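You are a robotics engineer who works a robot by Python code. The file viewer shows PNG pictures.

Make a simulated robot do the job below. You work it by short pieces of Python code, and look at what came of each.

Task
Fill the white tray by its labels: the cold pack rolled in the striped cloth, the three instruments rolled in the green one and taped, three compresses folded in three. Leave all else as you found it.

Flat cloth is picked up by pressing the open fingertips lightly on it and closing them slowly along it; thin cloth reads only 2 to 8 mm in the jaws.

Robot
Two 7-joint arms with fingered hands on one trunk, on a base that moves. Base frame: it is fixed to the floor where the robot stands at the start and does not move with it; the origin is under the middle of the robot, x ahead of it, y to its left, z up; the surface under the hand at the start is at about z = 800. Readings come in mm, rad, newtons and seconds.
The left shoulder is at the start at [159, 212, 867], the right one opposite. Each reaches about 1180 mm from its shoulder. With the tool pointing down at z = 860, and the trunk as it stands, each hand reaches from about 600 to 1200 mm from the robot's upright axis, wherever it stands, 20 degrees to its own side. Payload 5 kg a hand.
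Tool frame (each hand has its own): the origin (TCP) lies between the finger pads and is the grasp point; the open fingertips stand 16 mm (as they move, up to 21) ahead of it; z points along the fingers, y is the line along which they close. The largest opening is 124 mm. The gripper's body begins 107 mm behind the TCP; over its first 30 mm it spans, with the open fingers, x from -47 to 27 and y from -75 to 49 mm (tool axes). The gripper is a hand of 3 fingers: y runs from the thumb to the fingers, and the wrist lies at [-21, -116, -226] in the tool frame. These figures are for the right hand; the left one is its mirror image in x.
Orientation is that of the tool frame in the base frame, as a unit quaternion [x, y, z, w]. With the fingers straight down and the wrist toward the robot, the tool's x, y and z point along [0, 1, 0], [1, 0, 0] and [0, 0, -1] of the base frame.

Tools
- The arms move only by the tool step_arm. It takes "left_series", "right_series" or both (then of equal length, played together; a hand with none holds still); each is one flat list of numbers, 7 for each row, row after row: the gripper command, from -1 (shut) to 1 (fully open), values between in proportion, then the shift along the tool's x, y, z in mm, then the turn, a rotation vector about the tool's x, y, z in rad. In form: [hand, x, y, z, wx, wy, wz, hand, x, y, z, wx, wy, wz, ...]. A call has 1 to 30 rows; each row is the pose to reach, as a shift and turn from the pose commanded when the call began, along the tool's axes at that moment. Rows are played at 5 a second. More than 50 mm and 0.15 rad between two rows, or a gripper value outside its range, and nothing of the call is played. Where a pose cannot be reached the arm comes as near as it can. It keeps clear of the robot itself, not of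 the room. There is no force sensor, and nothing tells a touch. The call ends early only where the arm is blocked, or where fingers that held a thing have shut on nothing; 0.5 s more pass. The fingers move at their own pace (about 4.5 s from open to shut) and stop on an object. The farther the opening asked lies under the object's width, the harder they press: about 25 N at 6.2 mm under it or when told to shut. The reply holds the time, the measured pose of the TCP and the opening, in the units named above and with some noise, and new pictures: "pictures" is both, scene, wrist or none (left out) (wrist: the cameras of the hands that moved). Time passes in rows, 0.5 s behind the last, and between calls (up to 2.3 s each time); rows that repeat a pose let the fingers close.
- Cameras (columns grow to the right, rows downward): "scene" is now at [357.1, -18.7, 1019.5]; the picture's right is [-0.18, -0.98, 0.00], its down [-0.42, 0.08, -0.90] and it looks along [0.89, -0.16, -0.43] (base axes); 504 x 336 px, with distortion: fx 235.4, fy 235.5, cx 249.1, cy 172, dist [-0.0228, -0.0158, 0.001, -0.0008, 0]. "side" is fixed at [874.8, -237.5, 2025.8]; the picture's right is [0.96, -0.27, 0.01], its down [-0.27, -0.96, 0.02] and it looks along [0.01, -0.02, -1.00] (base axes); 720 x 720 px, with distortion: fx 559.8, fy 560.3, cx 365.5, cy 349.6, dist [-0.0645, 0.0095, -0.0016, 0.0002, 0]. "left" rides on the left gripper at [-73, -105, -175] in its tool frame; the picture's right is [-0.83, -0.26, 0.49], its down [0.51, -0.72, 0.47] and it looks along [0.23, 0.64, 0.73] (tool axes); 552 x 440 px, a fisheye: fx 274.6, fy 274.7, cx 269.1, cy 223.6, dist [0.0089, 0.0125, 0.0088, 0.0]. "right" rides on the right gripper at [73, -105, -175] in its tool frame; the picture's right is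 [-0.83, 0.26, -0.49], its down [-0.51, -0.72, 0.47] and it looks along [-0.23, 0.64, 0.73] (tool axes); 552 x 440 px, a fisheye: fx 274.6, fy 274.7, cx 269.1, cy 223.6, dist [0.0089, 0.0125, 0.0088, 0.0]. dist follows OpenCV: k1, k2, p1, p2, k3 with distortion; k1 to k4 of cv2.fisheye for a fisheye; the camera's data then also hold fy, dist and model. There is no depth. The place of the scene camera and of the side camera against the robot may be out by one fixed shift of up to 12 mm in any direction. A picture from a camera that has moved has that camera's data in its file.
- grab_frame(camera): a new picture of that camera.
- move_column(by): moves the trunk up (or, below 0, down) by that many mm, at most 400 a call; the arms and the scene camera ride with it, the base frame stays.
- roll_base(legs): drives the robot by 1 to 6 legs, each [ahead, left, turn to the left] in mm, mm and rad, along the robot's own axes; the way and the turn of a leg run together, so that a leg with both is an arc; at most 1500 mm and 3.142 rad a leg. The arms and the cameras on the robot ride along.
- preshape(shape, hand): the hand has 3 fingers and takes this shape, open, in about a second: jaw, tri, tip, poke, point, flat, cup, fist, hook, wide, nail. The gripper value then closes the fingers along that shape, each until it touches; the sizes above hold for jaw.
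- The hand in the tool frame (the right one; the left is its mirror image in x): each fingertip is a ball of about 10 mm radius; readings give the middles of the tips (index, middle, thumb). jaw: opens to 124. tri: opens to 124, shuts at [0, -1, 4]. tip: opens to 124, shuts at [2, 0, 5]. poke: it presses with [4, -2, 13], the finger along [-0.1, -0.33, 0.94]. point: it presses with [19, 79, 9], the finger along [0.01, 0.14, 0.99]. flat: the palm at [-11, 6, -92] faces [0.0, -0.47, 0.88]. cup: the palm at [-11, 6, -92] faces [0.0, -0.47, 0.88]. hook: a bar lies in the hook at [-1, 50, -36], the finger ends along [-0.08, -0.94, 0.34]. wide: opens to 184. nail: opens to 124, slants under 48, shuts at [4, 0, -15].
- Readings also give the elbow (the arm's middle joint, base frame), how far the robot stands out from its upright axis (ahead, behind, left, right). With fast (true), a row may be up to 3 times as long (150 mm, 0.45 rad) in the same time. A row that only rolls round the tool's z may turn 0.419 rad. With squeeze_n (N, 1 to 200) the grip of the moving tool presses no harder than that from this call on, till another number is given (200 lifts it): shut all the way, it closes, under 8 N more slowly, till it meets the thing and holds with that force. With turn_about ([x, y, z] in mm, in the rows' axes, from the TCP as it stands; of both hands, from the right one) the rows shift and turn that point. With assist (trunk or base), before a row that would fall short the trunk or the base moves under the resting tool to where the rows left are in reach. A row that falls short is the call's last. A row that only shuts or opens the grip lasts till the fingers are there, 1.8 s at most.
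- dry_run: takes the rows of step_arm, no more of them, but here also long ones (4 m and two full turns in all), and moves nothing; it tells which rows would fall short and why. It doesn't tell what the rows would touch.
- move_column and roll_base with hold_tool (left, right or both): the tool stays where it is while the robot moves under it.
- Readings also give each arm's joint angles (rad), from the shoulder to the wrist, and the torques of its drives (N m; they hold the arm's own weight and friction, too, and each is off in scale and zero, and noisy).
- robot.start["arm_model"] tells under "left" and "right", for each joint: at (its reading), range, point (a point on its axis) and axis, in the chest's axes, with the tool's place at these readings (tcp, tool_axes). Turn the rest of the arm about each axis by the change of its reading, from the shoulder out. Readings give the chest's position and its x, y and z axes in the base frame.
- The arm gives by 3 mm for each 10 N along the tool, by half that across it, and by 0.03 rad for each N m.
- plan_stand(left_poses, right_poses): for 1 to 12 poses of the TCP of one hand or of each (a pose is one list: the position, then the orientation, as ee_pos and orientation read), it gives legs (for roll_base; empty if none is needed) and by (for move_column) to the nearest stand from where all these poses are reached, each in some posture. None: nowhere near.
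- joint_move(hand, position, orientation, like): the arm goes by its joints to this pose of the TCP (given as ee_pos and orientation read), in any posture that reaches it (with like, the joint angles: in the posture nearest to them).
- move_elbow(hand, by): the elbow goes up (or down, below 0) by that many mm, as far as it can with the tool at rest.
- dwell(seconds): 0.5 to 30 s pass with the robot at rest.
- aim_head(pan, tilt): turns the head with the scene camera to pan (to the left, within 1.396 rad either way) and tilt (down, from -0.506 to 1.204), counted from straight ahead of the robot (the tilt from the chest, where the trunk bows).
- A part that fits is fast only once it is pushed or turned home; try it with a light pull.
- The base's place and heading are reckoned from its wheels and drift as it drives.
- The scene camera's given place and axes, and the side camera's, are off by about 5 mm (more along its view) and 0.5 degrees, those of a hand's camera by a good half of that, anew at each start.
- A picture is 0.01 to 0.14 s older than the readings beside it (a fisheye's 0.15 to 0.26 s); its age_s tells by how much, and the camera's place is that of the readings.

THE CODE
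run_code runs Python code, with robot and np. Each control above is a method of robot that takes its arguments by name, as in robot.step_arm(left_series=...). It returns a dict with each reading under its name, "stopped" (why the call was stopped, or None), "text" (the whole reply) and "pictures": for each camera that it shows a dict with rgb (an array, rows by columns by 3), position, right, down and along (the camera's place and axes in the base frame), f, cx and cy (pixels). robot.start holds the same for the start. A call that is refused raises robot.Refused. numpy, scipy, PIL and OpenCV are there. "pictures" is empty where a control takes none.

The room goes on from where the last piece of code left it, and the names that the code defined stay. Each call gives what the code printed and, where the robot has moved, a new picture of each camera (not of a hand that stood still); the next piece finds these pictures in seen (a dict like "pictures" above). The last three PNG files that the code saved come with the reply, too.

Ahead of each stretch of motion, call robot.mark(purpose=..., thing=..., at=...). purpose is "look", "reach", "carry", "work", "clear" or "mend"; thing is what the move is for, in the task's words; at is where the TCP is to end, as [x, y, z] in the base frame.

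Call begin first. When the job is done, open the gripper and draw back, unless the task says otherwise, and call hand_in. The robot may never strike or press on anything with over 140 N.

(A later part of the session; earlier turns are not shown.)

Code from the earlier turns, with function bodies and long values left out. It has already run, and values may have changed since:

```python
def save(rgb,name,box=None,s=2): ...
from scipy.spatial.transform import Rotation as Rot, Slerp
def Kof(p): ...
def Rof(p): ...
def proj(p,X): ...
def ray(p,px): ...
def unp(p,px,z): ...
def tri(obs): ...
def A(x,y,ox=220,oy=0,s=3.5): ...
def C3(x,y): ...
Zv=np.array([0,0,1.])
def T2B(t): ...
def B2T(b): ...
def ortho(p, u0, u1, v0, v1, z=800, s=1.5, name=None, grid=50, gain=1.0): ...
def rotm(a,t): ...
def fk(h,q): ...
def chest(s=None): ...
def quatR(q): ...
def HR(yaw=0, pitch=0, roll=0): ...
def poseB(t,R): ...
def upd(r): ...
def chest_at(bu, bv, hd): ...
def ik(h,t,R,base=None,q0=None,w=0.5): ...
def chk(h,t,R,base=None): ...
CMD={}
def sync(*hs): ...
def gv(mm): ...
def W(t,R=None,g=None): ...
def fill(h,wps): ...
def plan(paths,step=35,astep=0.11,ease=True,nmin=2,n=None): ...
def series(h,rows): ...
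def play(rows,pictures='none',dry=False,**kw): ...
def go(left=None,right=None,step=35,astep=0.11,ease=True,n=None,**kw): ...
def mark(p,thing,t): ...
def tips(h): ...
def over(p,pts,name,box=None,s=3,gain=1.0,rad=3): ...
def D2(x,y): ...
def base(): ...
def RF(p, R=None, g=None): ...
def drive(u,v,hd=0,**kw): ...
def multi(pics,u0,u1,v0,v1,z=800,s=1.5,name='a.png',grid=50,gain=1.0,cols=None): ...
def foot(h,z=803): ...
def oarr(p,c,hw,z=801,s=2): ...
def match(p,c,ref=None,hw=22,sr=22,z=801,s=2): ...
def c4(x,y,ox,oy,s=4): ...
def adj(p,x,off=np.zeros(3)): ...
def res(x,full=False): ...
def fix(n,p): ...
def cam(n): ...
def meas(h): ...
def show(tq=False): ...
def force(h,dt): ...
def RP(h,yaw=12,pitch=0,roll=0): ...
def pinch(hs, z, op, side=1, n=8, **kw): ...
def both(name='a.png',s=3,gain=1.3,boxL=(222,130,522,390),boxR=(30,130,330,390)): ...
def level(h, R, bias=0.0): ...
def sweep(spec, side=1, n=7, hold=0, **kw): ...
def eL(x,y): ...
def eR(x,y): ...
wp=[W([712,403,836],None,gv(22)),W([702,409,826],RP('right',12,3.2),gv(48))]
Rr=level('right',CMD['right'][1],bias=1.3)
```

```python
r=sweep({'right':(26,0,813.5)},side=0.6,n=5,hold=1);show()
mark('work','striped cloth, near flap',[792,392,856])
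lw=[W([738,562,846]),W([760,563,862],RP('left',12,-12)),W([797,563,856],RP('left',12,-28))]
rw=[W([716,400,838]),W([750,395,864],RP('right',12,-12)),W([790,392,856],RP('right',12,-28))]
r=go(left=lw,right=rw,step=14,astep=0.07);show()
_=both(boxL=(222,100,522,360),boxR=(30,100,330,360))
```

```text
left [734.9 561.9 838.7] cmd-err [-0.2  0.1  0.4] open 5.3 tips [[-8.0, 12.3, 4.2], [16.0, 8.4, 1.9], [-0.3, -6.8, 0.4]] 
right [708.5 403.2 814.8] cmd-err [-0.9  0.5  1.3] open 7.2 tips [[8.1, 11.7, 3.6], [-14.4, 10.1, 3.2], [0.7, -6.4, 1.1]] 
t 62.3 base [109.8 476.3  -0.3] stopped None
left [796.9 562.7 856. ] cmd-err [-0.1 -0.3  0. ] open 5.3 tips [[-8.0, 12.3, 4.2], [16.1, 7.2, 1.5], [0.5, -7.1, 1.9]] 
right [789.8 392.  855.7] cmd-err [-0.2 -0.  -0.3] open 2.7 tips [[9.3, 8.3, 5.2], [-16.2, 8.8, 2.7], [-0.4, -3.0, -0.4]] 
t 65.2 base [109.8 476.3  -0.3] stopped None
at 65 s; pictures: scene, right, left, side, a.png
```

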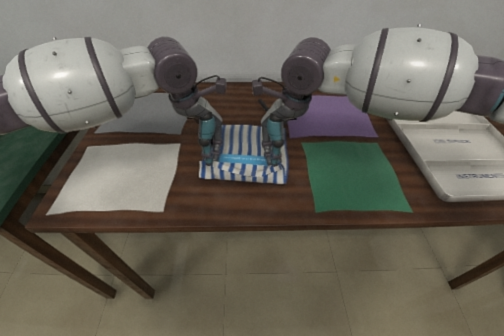

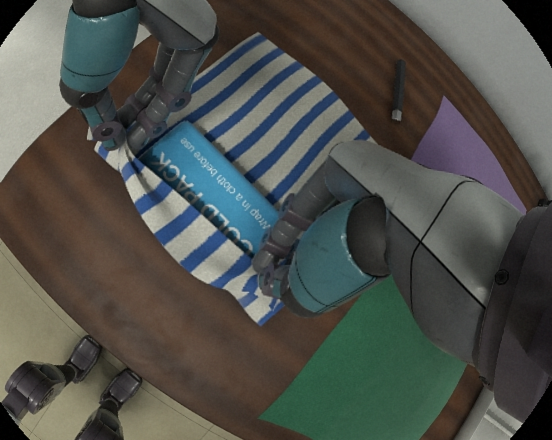

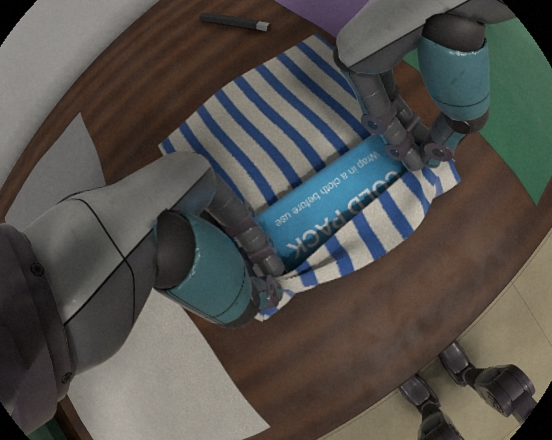

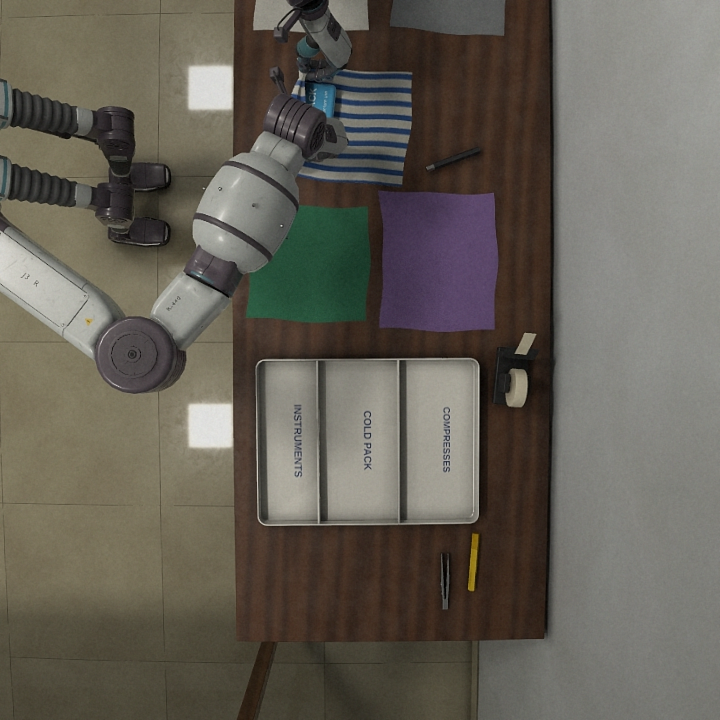

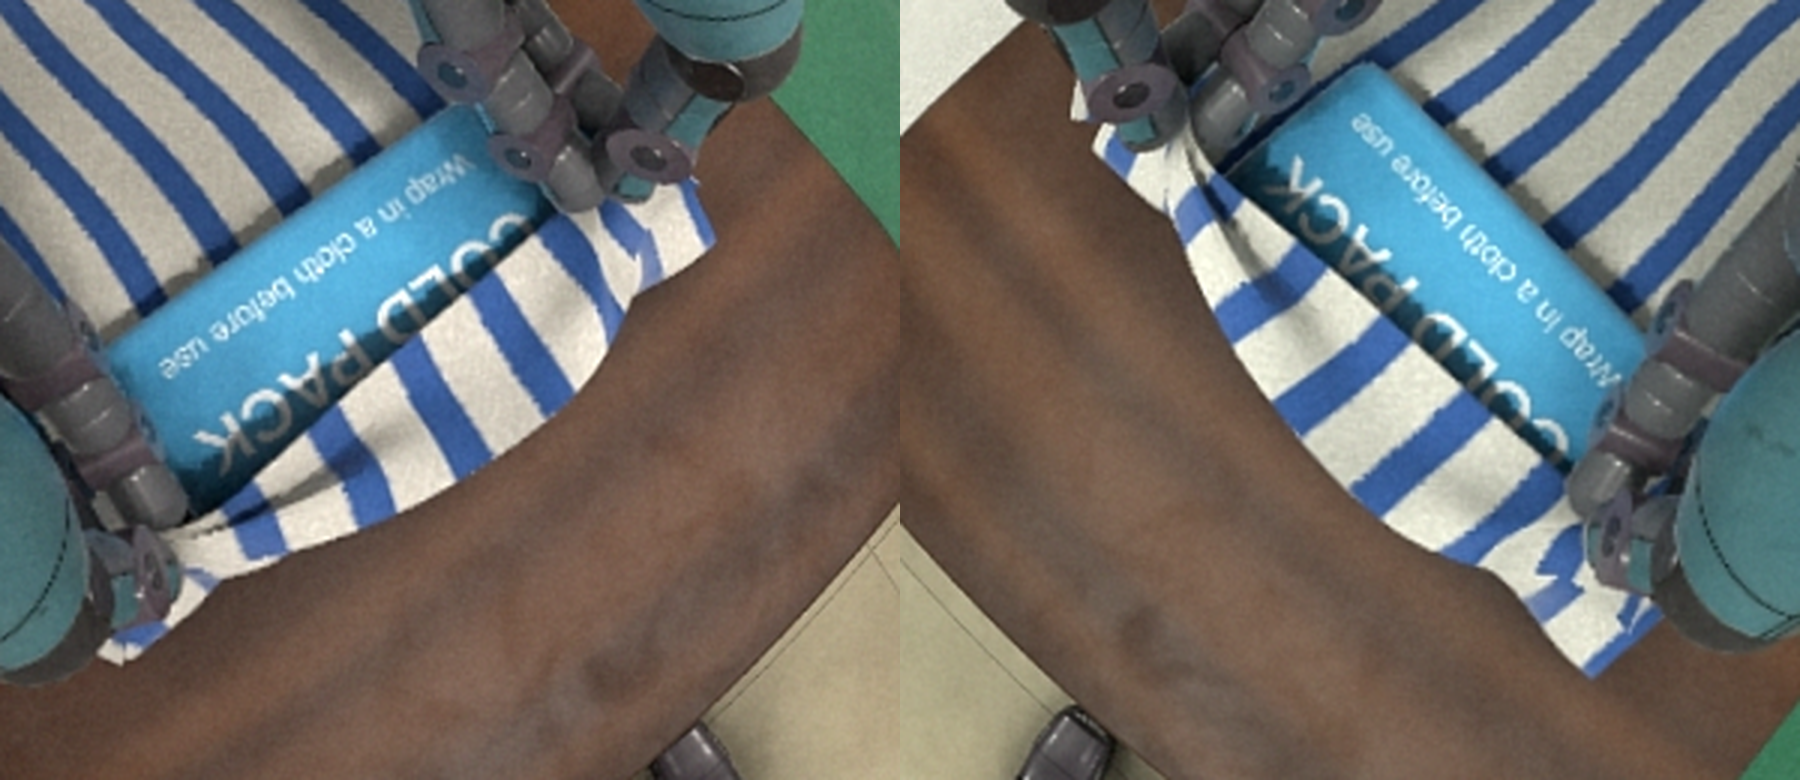

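```python
L6,R6=_;SC=cam('scene')
multi([L6,R6],700,900,330,640,z=835,s=2.6,cols=2,gain=1.2,name='c.png',grid=20)
for a,b in [((265,558),(1185,235)),((378,518),(1228,335)),((475,468),(1292,420)),((560,405),(1365,505)),((325,412),(1310,255)),((408,347),(1392,325)),((478,284),(1470,392)),((712,243),(1585,675))]:
    X,e=tri([(L6,eL(*a)),(R6,eR(*b))]);print(B2T(X),e)
save(SC['rgb'],'b.png',(180,110,310,200),9)
```

```text
[772.5 540.6 833.3] [array([-0.4, -0.6]), array([-0.5,  0.5])]
[760.3 508.9 836.6] [array([-0., -0.]), array([-0.,  0.])]
[753.8 479.1 837.1] [array([-0.5, -0.8]), array([-0.7,  0.6])]
[749.7 448.6 836.2] [array([-0. , -0.1]), array([-0.,  0.])]
[791.3 501.9 851.4] [array([0.2, 0.3]), array([ 0.3, -0.2])]
[790.9 473.2 848.1] [array([-0.4, -0.7]), array([-0.6,  0.5])]
[791.  445.8 845. ] [array([-0.4, -0.6]), array([-0.5,  0.5])]
[748.3 362.3 811.3] [array([0.2, 0.3]), array([ 0.3, -0.3])]
at 65 s; pictures: c.png, b.png
```

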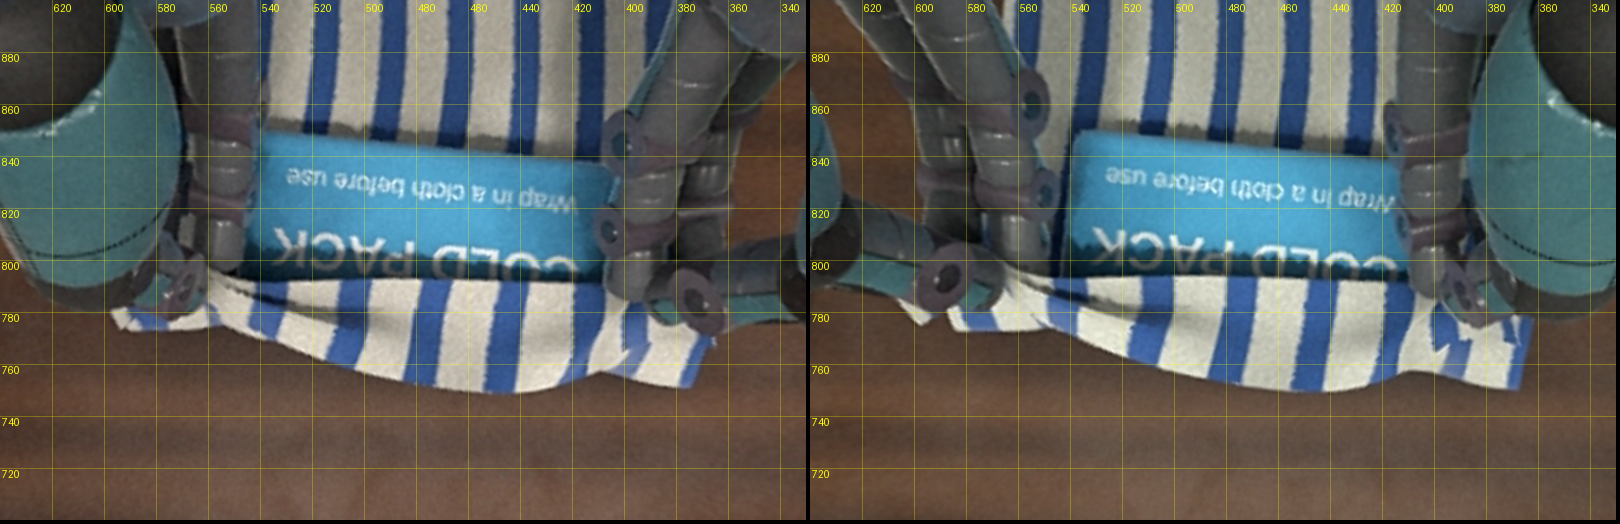

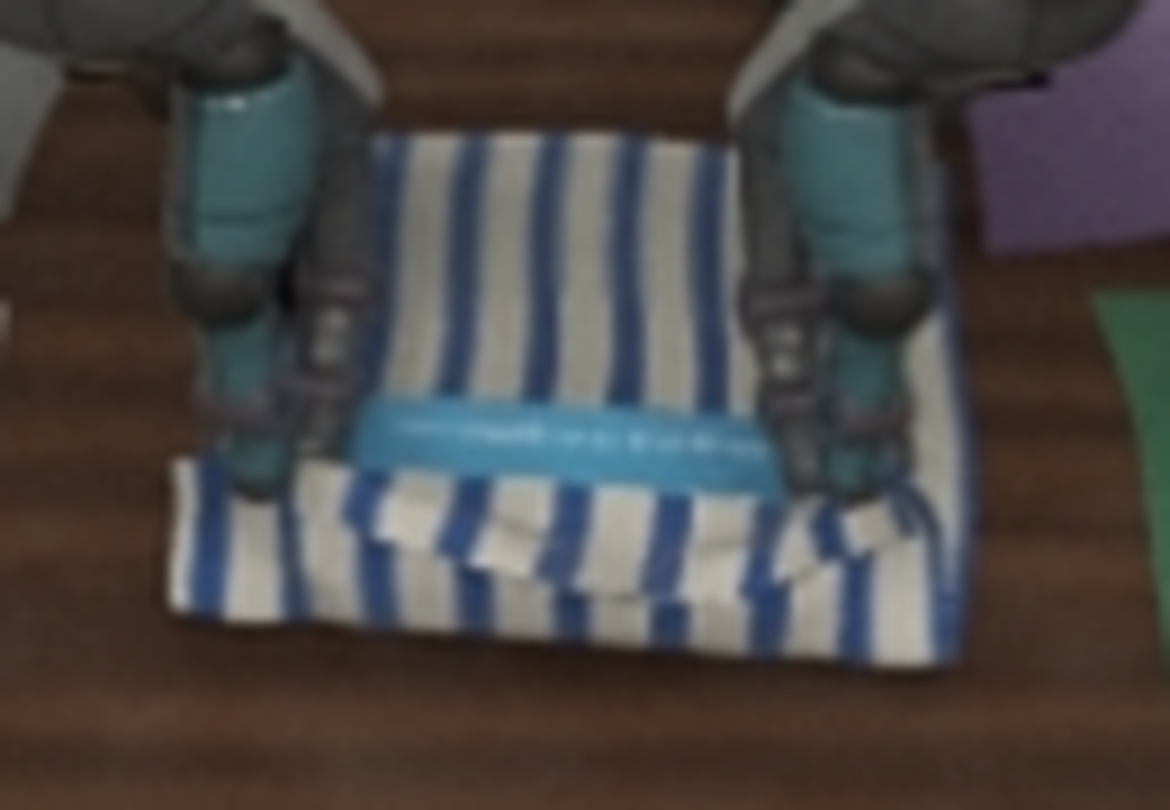

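```python
mark('work','striped cloth, near flap',[806,386,853])
r=go(left=[W([812,568,853],RP('left',12,-42))],right=[W([806,386,853],RP('right',12,-42))],step=6,astep=0.06);show()
_=both('b.png',boxL=(222,100,522,360),boxR=(30,100,330,360))
SC=cam('scene');save(SC['rgb'],'c.png',(180,110,310,200),9)
```

```text
left [811.7 567.  853.4] cmd-err [-0.3 -1.   0.4] open 5.3 tips [[-8.0, 12.3, 4.2], [16.1, 7.2, 1.5], [0.5, -7.1, 1.9]] 
right [805.2 387.2 852.3] cmd-err [-0.8  1.2 -0.7] open 0.0 tips [[6.1, 8.0, 3.6], [-16.2, 8.1, 3.6], [-1.0, -3.1, 0.7]] 
t 67.0 base [109.8 476.3  -0.3] stopped None
at 67 s; pictures: scene, right, left, side, b.png, c.png
```

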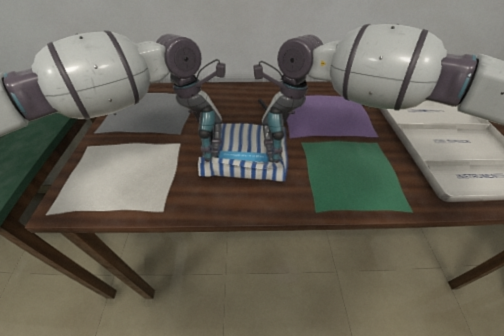

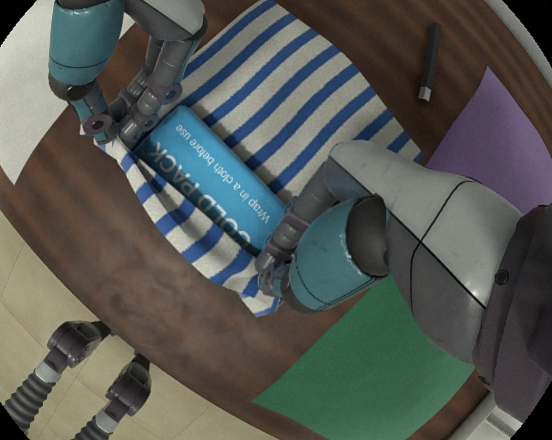

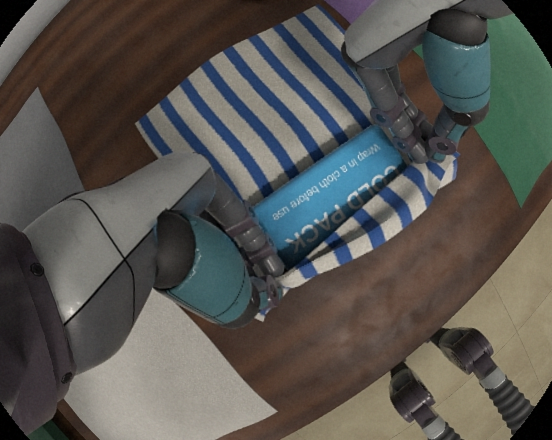

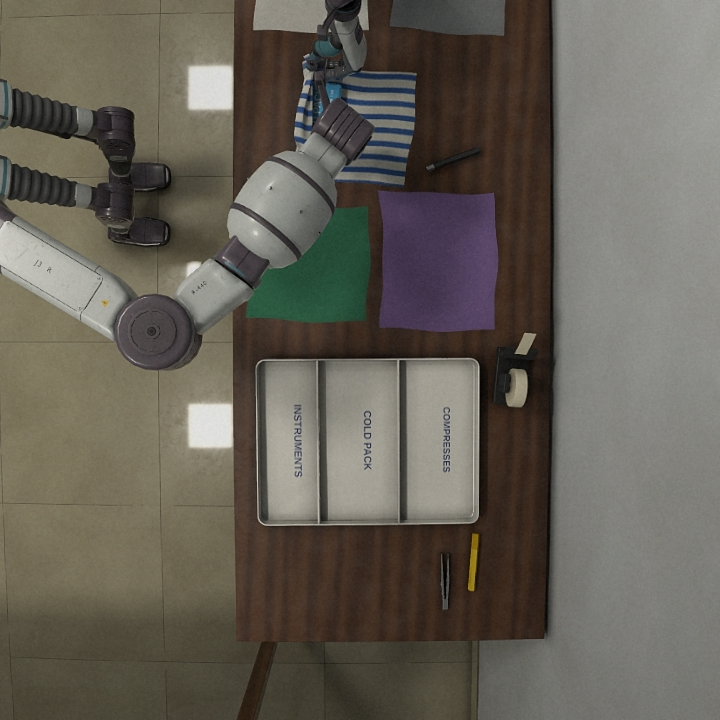

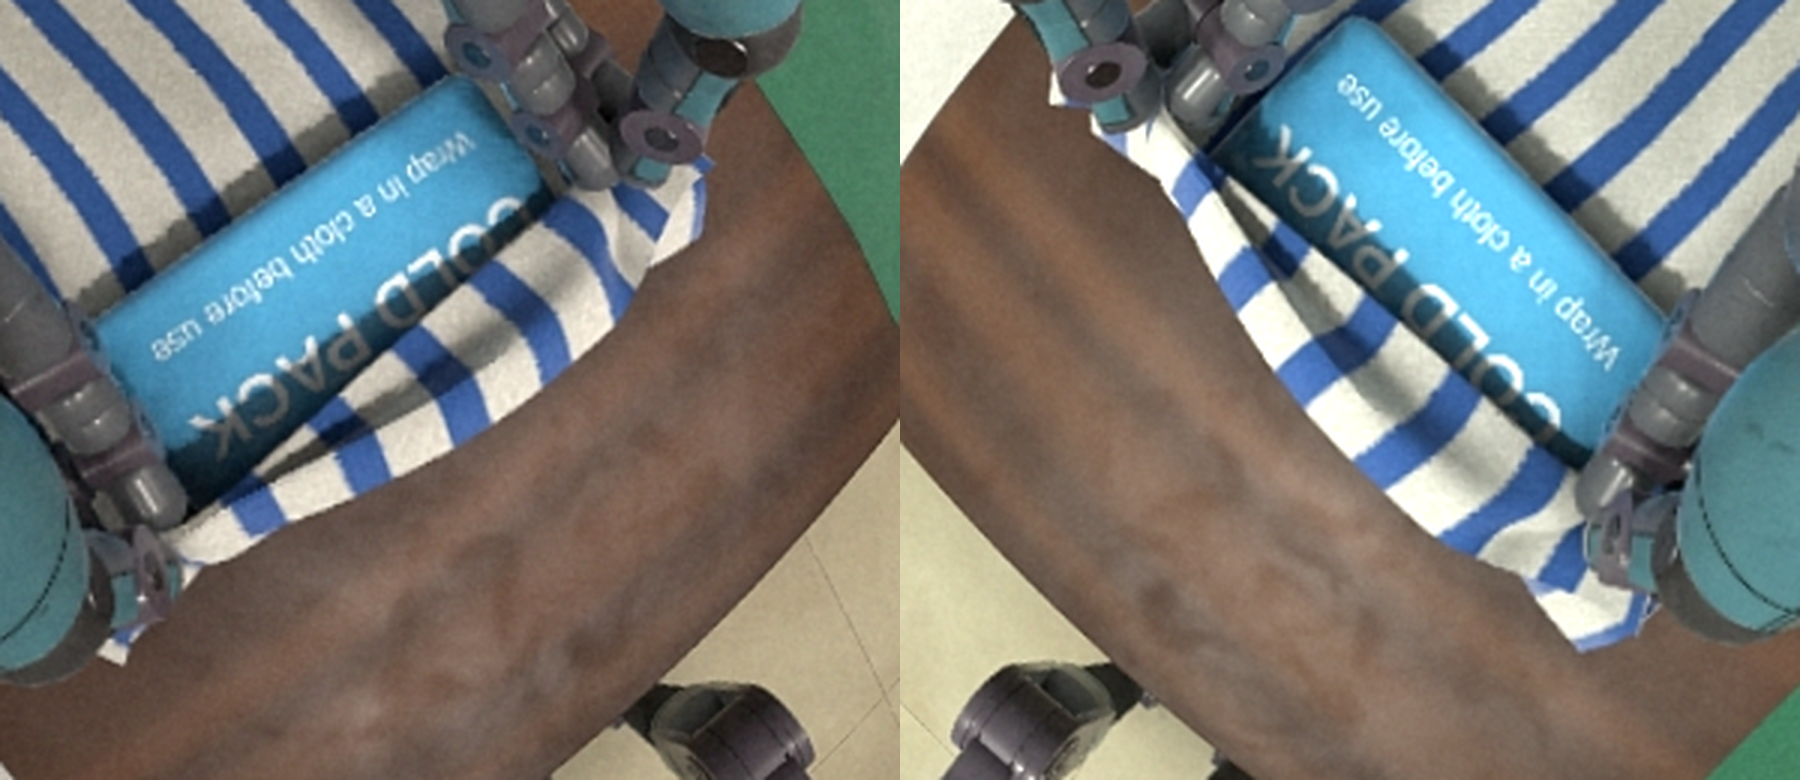

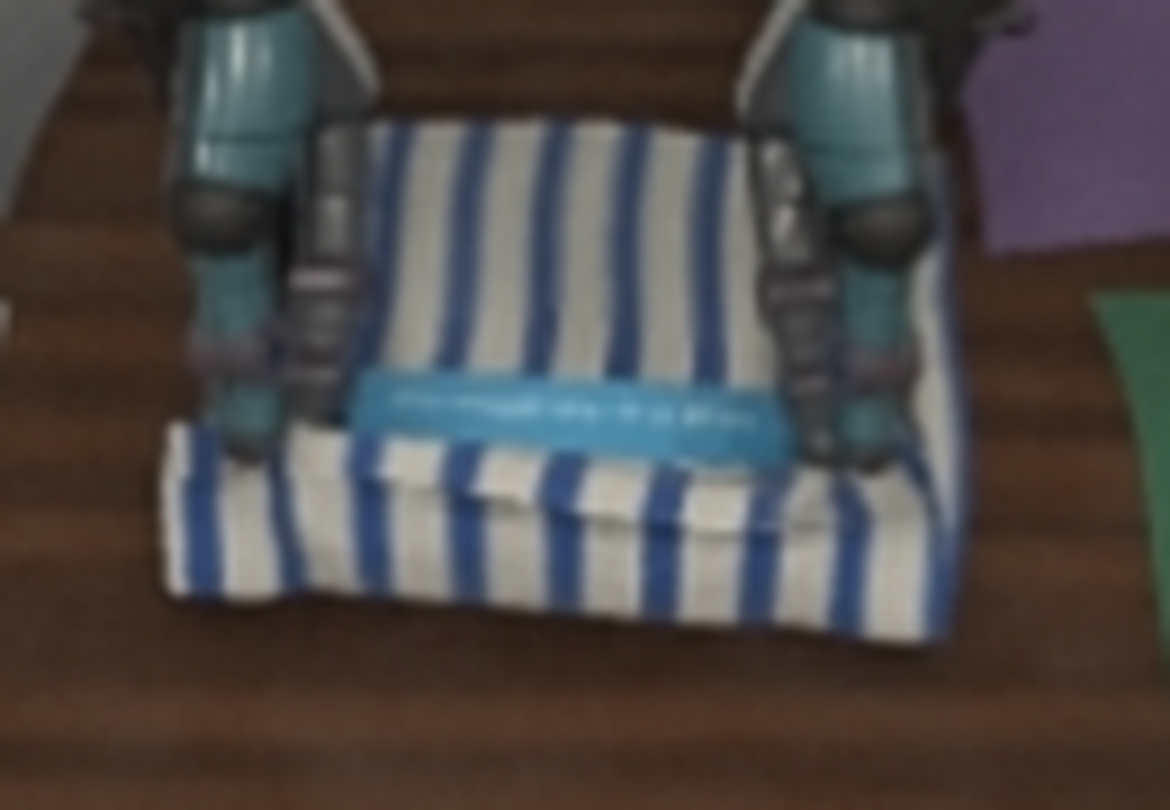

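```python
r=go(left=[W([818,566,852],RP('left',12,-30),gv(14)),W([827,563,853],RP('left',12,-8),gv(36))],right=[W([812,388,852],RP('right',12,-30),gv(14)),W([821,391,853],RP('right',12,-8),gv(36))],n=9);show();print(tips('left'),tips('right'))
_=both('b.png',boxL=(222,100,522,360),boxR=(30,100,330,360))
SC=cam('scene');save(SC['rgb'],'c.png',(180,110,310,200),9)
```

```text
left [827.  562.8 853.3] cmd-err [-0.  -0.2  0.3] open 33.8 tips [[-7.8, 27.0, 4.8], [15.1, 27.1, 4.6], [0.3, -29.8, 4.2]] 
right [821.1 391.  852.5] cmd-err [ 0.1 -0.  -0.5] open 35.0 tips [[7.3, 27.0, 4.7], [-15.6, 27.9, 4.7], [-0.8, -29.1, 3.0]] 
t 69.3 base [109.8 476.3  -0.3] stopped None
[[850.9 549.5 845.3]
 [855.7 571.8 844.7]
 [797.6 569.3 853.1]] [[845.1 403.7 844.5]
 [850.7 381.5 843.7]
 [792.7 384.1 853.4]]
at 69 s; pictures: scene, right, left, side, b.png, c.png
```

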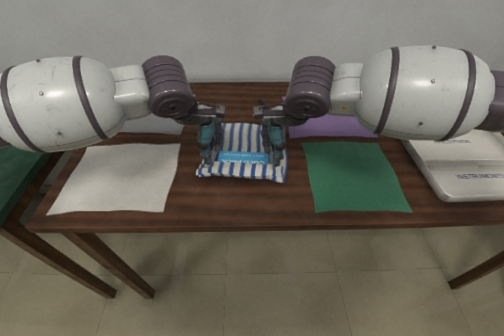

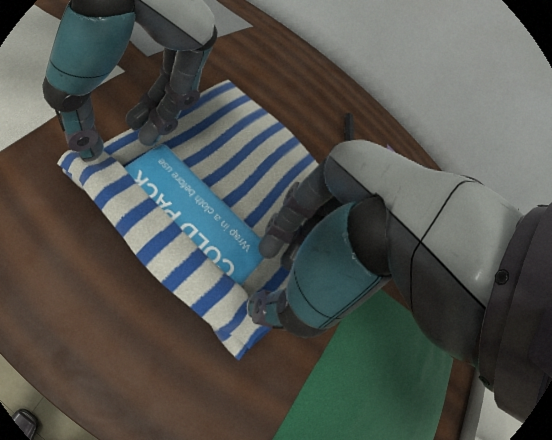

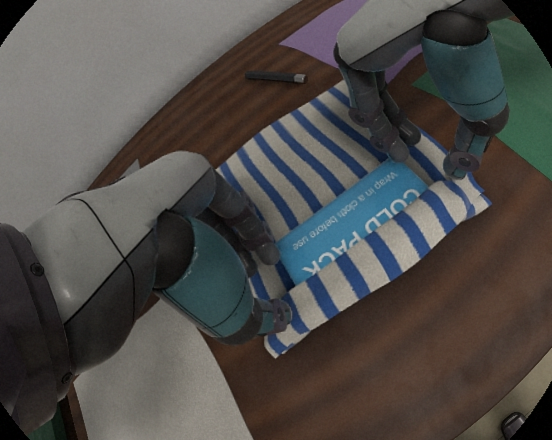

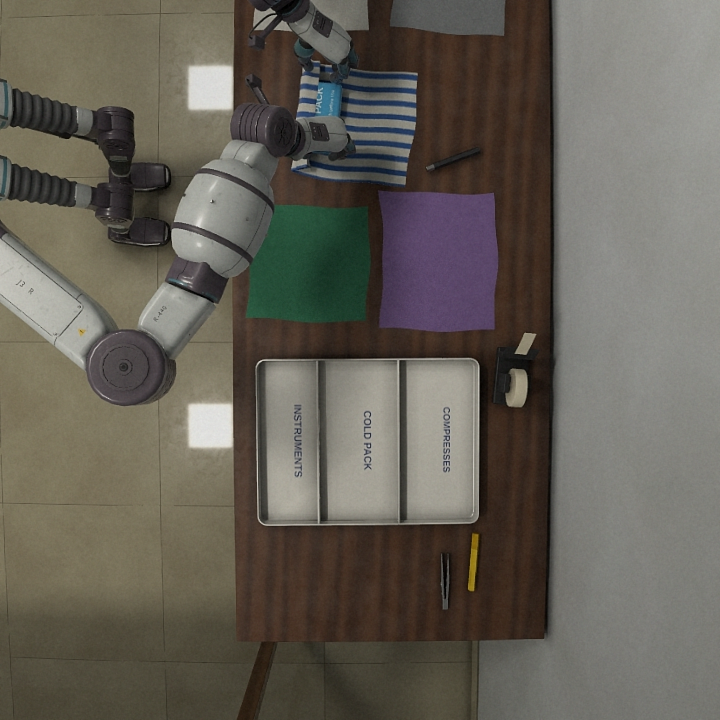

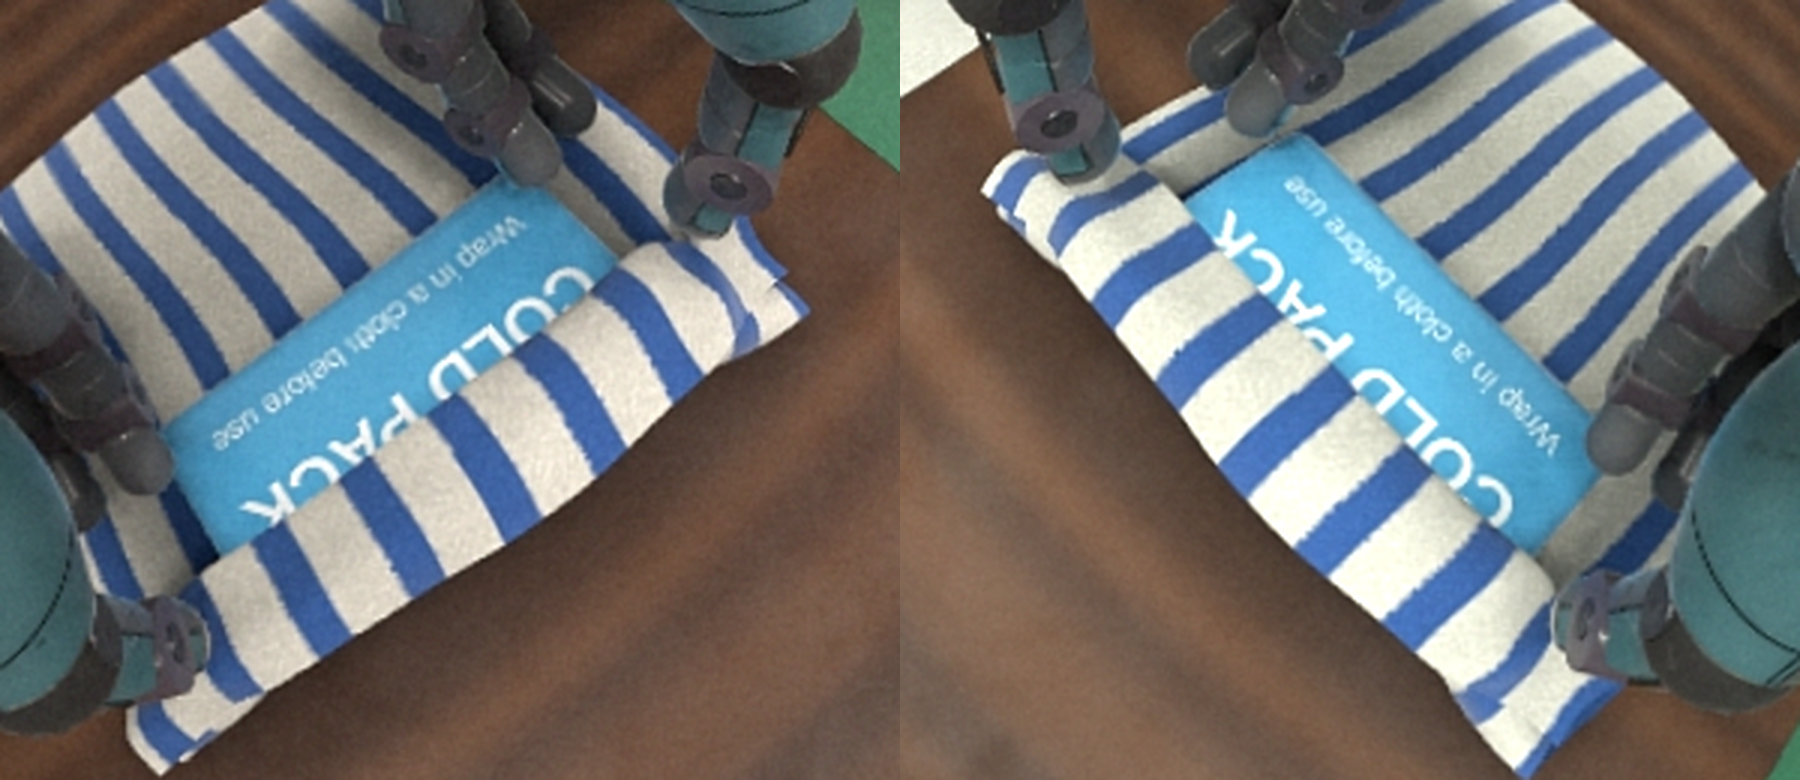

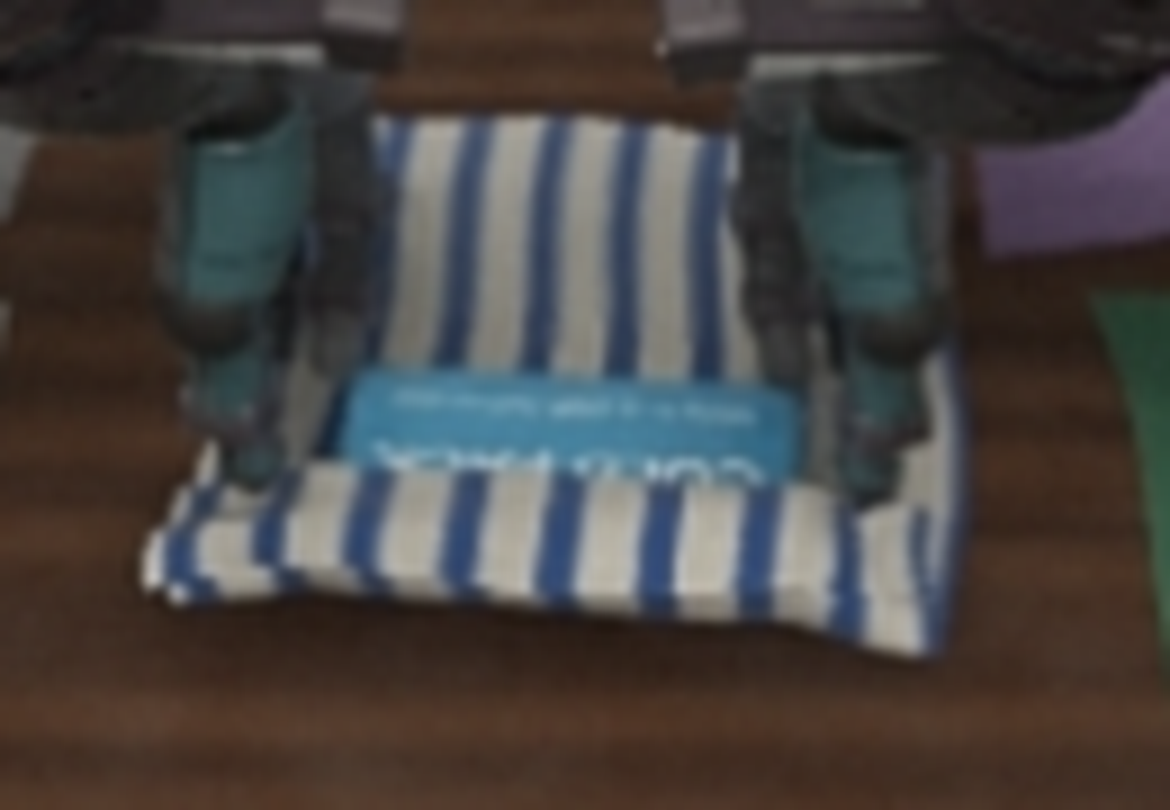

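```python
L6,R6=_
multi([L6,R6],700,900,330,640,z=835,s=2.6,cols=2,gain=1.2,name='c.png',grid=20)
for a,b in [((337,648),(1105,312)),((427,588),(1168,390)),((520,533),(1233,480)),((608,465),(1313,558)),((688,392),(1400,638)),((272,530),(1205,240)),((360,466),(1268,302)),((450,400),(1340,375)),((532,340),(1412,457)),((612,280),(1500,530)),((168,428),(1298,135)),((510,172),(1598,410))]:
    X,e=tri([(L6,eL(*a)),(R6,eR(*b))]);print(B2T(X),e)
SD=cam('side');ortho(SD,700,1080,330,660,z=815,s=3,name='a.png',gain=1.4)
```

```text
[779.5 539.8 822. ] [array([-0.6, -1. ]), array([-0.9,  0.7])]
[777.  510.7 818.8] [array([-0.4, -0.7]), array([-0.6,  0.5])]
[772.3 480.9 812.2] [array([-0.2, -0.3]), array([-0.3,  0.3])]
[769.4 449.8 814.9] [array([-0.5, -0.7]), array([-0.7,  0.6])]
[767.4 417.7 815.6] [array([-0.3, -0.3]), array([-0.3,  0.3])]
[816.1 534.2 825.5] [array([0.1, 0.1]), array([ 0.1, -0.1])]
[811.1 503.9 834.6] [array([-0.1, -0.2]), array([-0.2,  0.2])]
[807.2 474.4 838.6] [array([-0.3, -0.4]), array([-0.4,  0.4])]
[804.4 445.8 835.5] [array([0.1, 0.2]), array([ 0.2, -0.2])]
[803.  415.5 834.3] [array([-0.9, -1.4]), array([-1.3,  1.2])]
[861.7 540.2 829.8] [array([0., 0.]), array([ 0., -0.])]
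[843.7 414.8 846.8] [array([-1. , -1.6]), array([-1.5,  1.3])]
at 69 s; pictures: c.png, a.png
```

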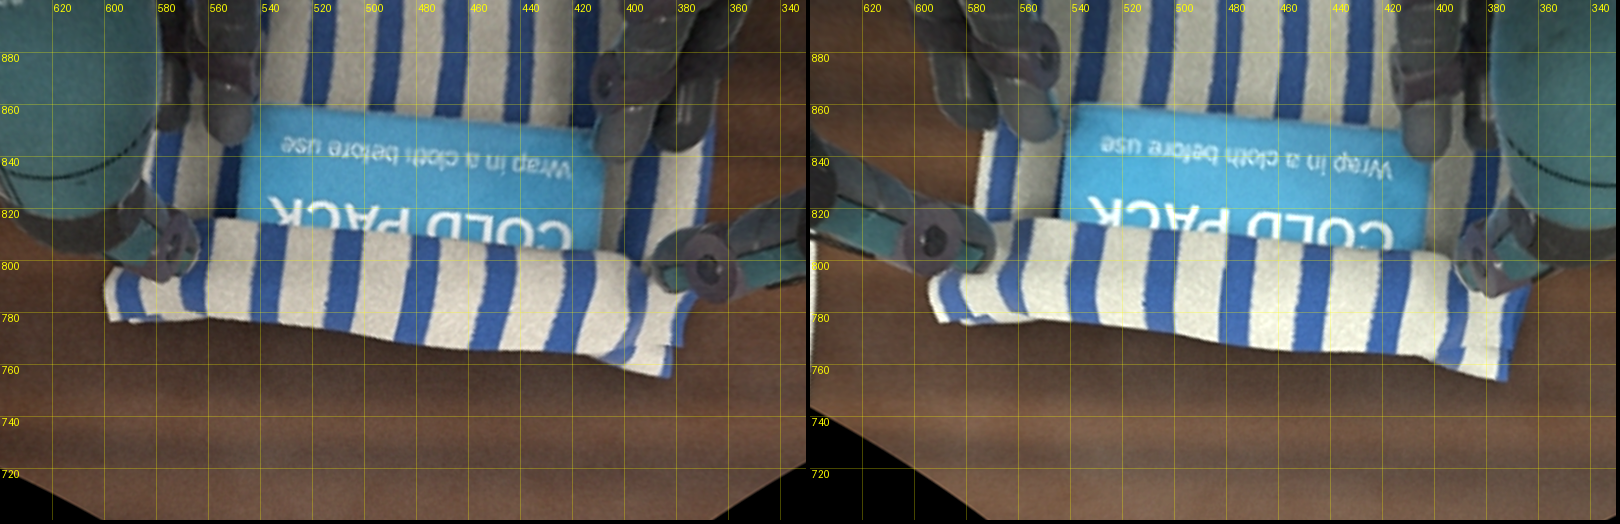

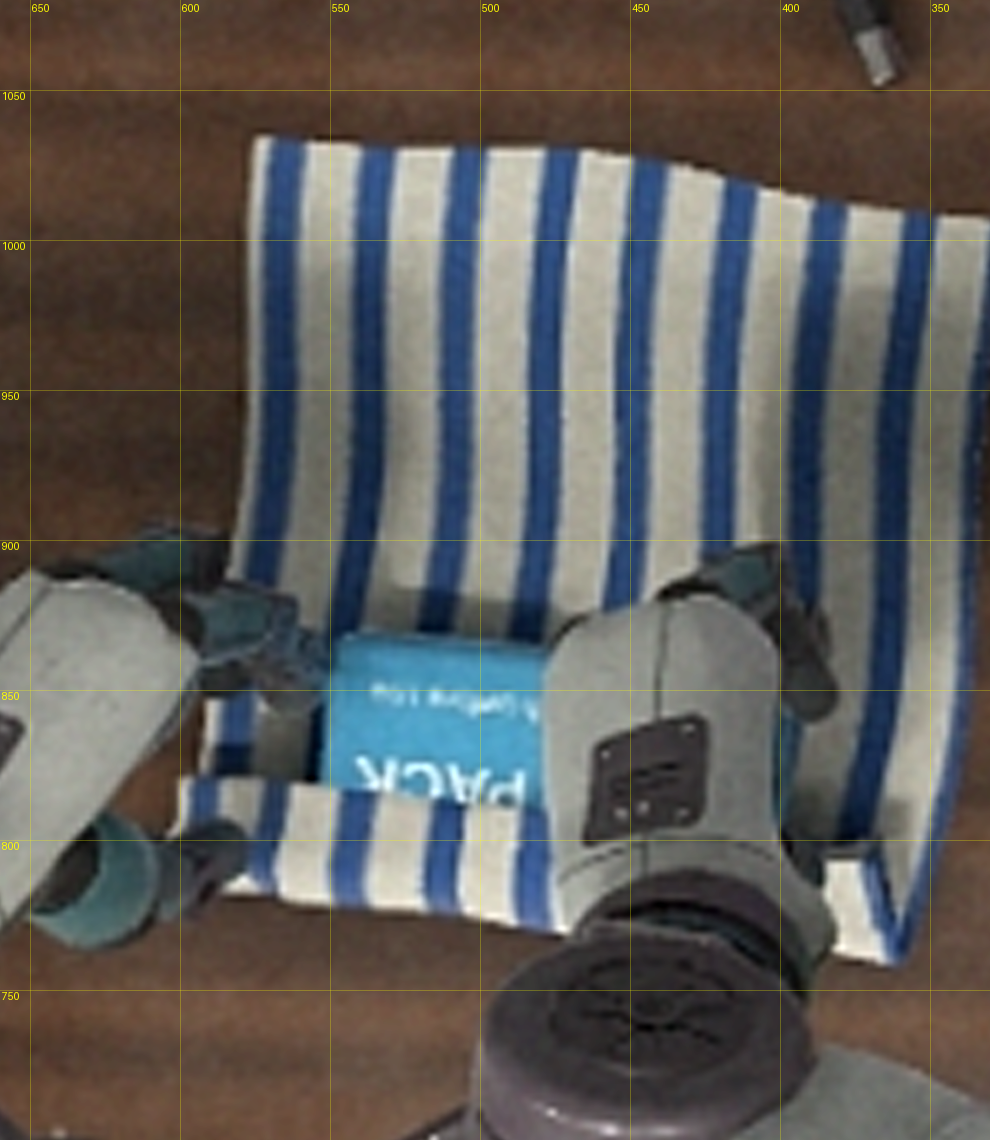

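```python
ang=np.radians(-4.5);sv=np.array([np.cos(ang),np.sin(ang),0]);wv=np.array([-np.sin(ang),np.cos(ang),0]);O=np.array([785,477,0.])
def TW(pos,R,op,tip=2):
    # waypoint that puts the thumb tip (2) or the middle of the finger tips (0) at pos
    t=np.array([0,-(op/2+10),3.]) if tip==2 else np.array([0,op/2+10,5.])
    return W(np.array(pos,float)-R@t,R,gv(op))
paths={}
for h,w in(('left',66),('right',-66)):
    def Rp(p): return rotm([0,0,1],ang)@RP(h,15,p,12)
    def Q(s_,z): return O+sv*s_+wv*w+Zv*z
    paths[h]=[TW(Q(-12,864)+wv*w*.25,Rp(5),45),TW(Q(-38,838),Rp(24),56),TW(Q(-32,812.5),Rp(32),60),TW(Q(-17,812.5),Rp(32),60)]
mark('mend','striped cloth, near flap',paths['right'][-1][0])
go(**paths,dry=True,step=14,astep=.09)
r=go(**paths,step=14,astep=.09);show();print(tips('left'),tips('right'))
_=both('b.png',boxL=(222,100,522,360),boxR=(30,100,330,360))
```

```text
dry 12 right hand would fall short: row 9, 10, 11, 12 (row 9: joint 5 at its end (1 is at the shoulder); short by 12.0 mm and 0.122 rad; another posture of the arm reaches the last pose; with assist the robot looks for a place from which the rows are in reach)
left fingertips at the last pose, as now bent (base frame): [[930.0, 276.0, 844.0], [945.0, 294.0, 843.0], [896.0, 311.0, 816.0]]
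right fingertips at the last pose, as now bent (base frame): [[906.0, 198.0, 846.0], [907.0, 175.0, 846.0], [857.0, 191.0, 819.0]]
STOP None t: 71.5
left_ee_pos: [896.6, 304.9, 847.1]
left_orientation: [0.875, 0.428, 0.067, 0.218]
left_opening: 56.2
left_shape: jaw
left_fingertips: [[-9.0, 37.8, 4.5], [15.4, 38.4, 3.7], [0.7, -39.1, 4.0]]
left_joint angles: [1.628, 0.958, -1.475, 2.265, 0.141, -0.923, 1.339]
left_joint torques: [29.69, 6.96, 14.87, 6.45, -1.13, 0.76, -0.08]
left_elbow: [727.9, 897.2, 1035.9]
right_ee_pos: [863.2, 195.2, 860.1]
right_orientation: [0.714, 0.677, 0.157, 0.086]
right_opening: 56.2
right_shape: jaw
right_fingertips: [[9.8, 38.3, 4.9], [-15.9, 37.8, 4.2], [-0.1, -39.9, 2.5]]
right_joint angles: [1.778, 0.904, -1.567, 2.283, -2.862, 1.129, -1.672]
right_joint torques: [29.15, 6.63, 17.18, 4.19, -1.38, -0.8, -0.2]
right_elbow: [453.2, -219.0, 1069.1]
right hand out of reach, approached as far as the arm can: row 9 (row 9: joint 5 at its end (1 is at the shoulder); short by 12.0 mm and 0.122 rad)
left joints allow a turn about the tool's z of: [1.222, -1.745]
right joints allow a turn about the tool's z of: [5.411, -1.222]
trunk travel left (down, up): [-370.0, 193.0]
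robot x, y, heading: [233.2, 429.6, -0.275]
stands out: [740.0, 280.0, 660.0, 640.0]
chest position: [294.7, 413.0, 1187.1]
chest axes: [[0.8215, -0.2298, -0.5219], [0.2692, 0.9631, -0.0004], [0.5027, -0.1402, 0.853]]
head pan, tilt: [0.002, 0.848]
left [784.4 534.  848.7] cmd-err [0. 0. 0.] open 56.2 tips [[-9.0, 37.8, 4.5], [15.4, 38.4, 3.7], [0.7, -39.1, 4.0]] 
right [776.8 419.3 859.1] cmd-err [0. 0. 0.] open 56.2 tips [[9.8, 38.3, 4.9], [-15.9, 37.8, 4.2], [-0.1, -39.9, 2.5]] 
t 71.5 base [109.9 476.3  -0.3] stopped None
[[814.2 512.4 861.9]
 [824.  534.7 861.2]
 [753.5 546.5 827.9]] [[811.4 436.7 868.5]
 [816.7 411.6 866.2]
 [740.8 412.2 843.4]]
at 72 s; pictures: scene, right, left, side, b.png
```

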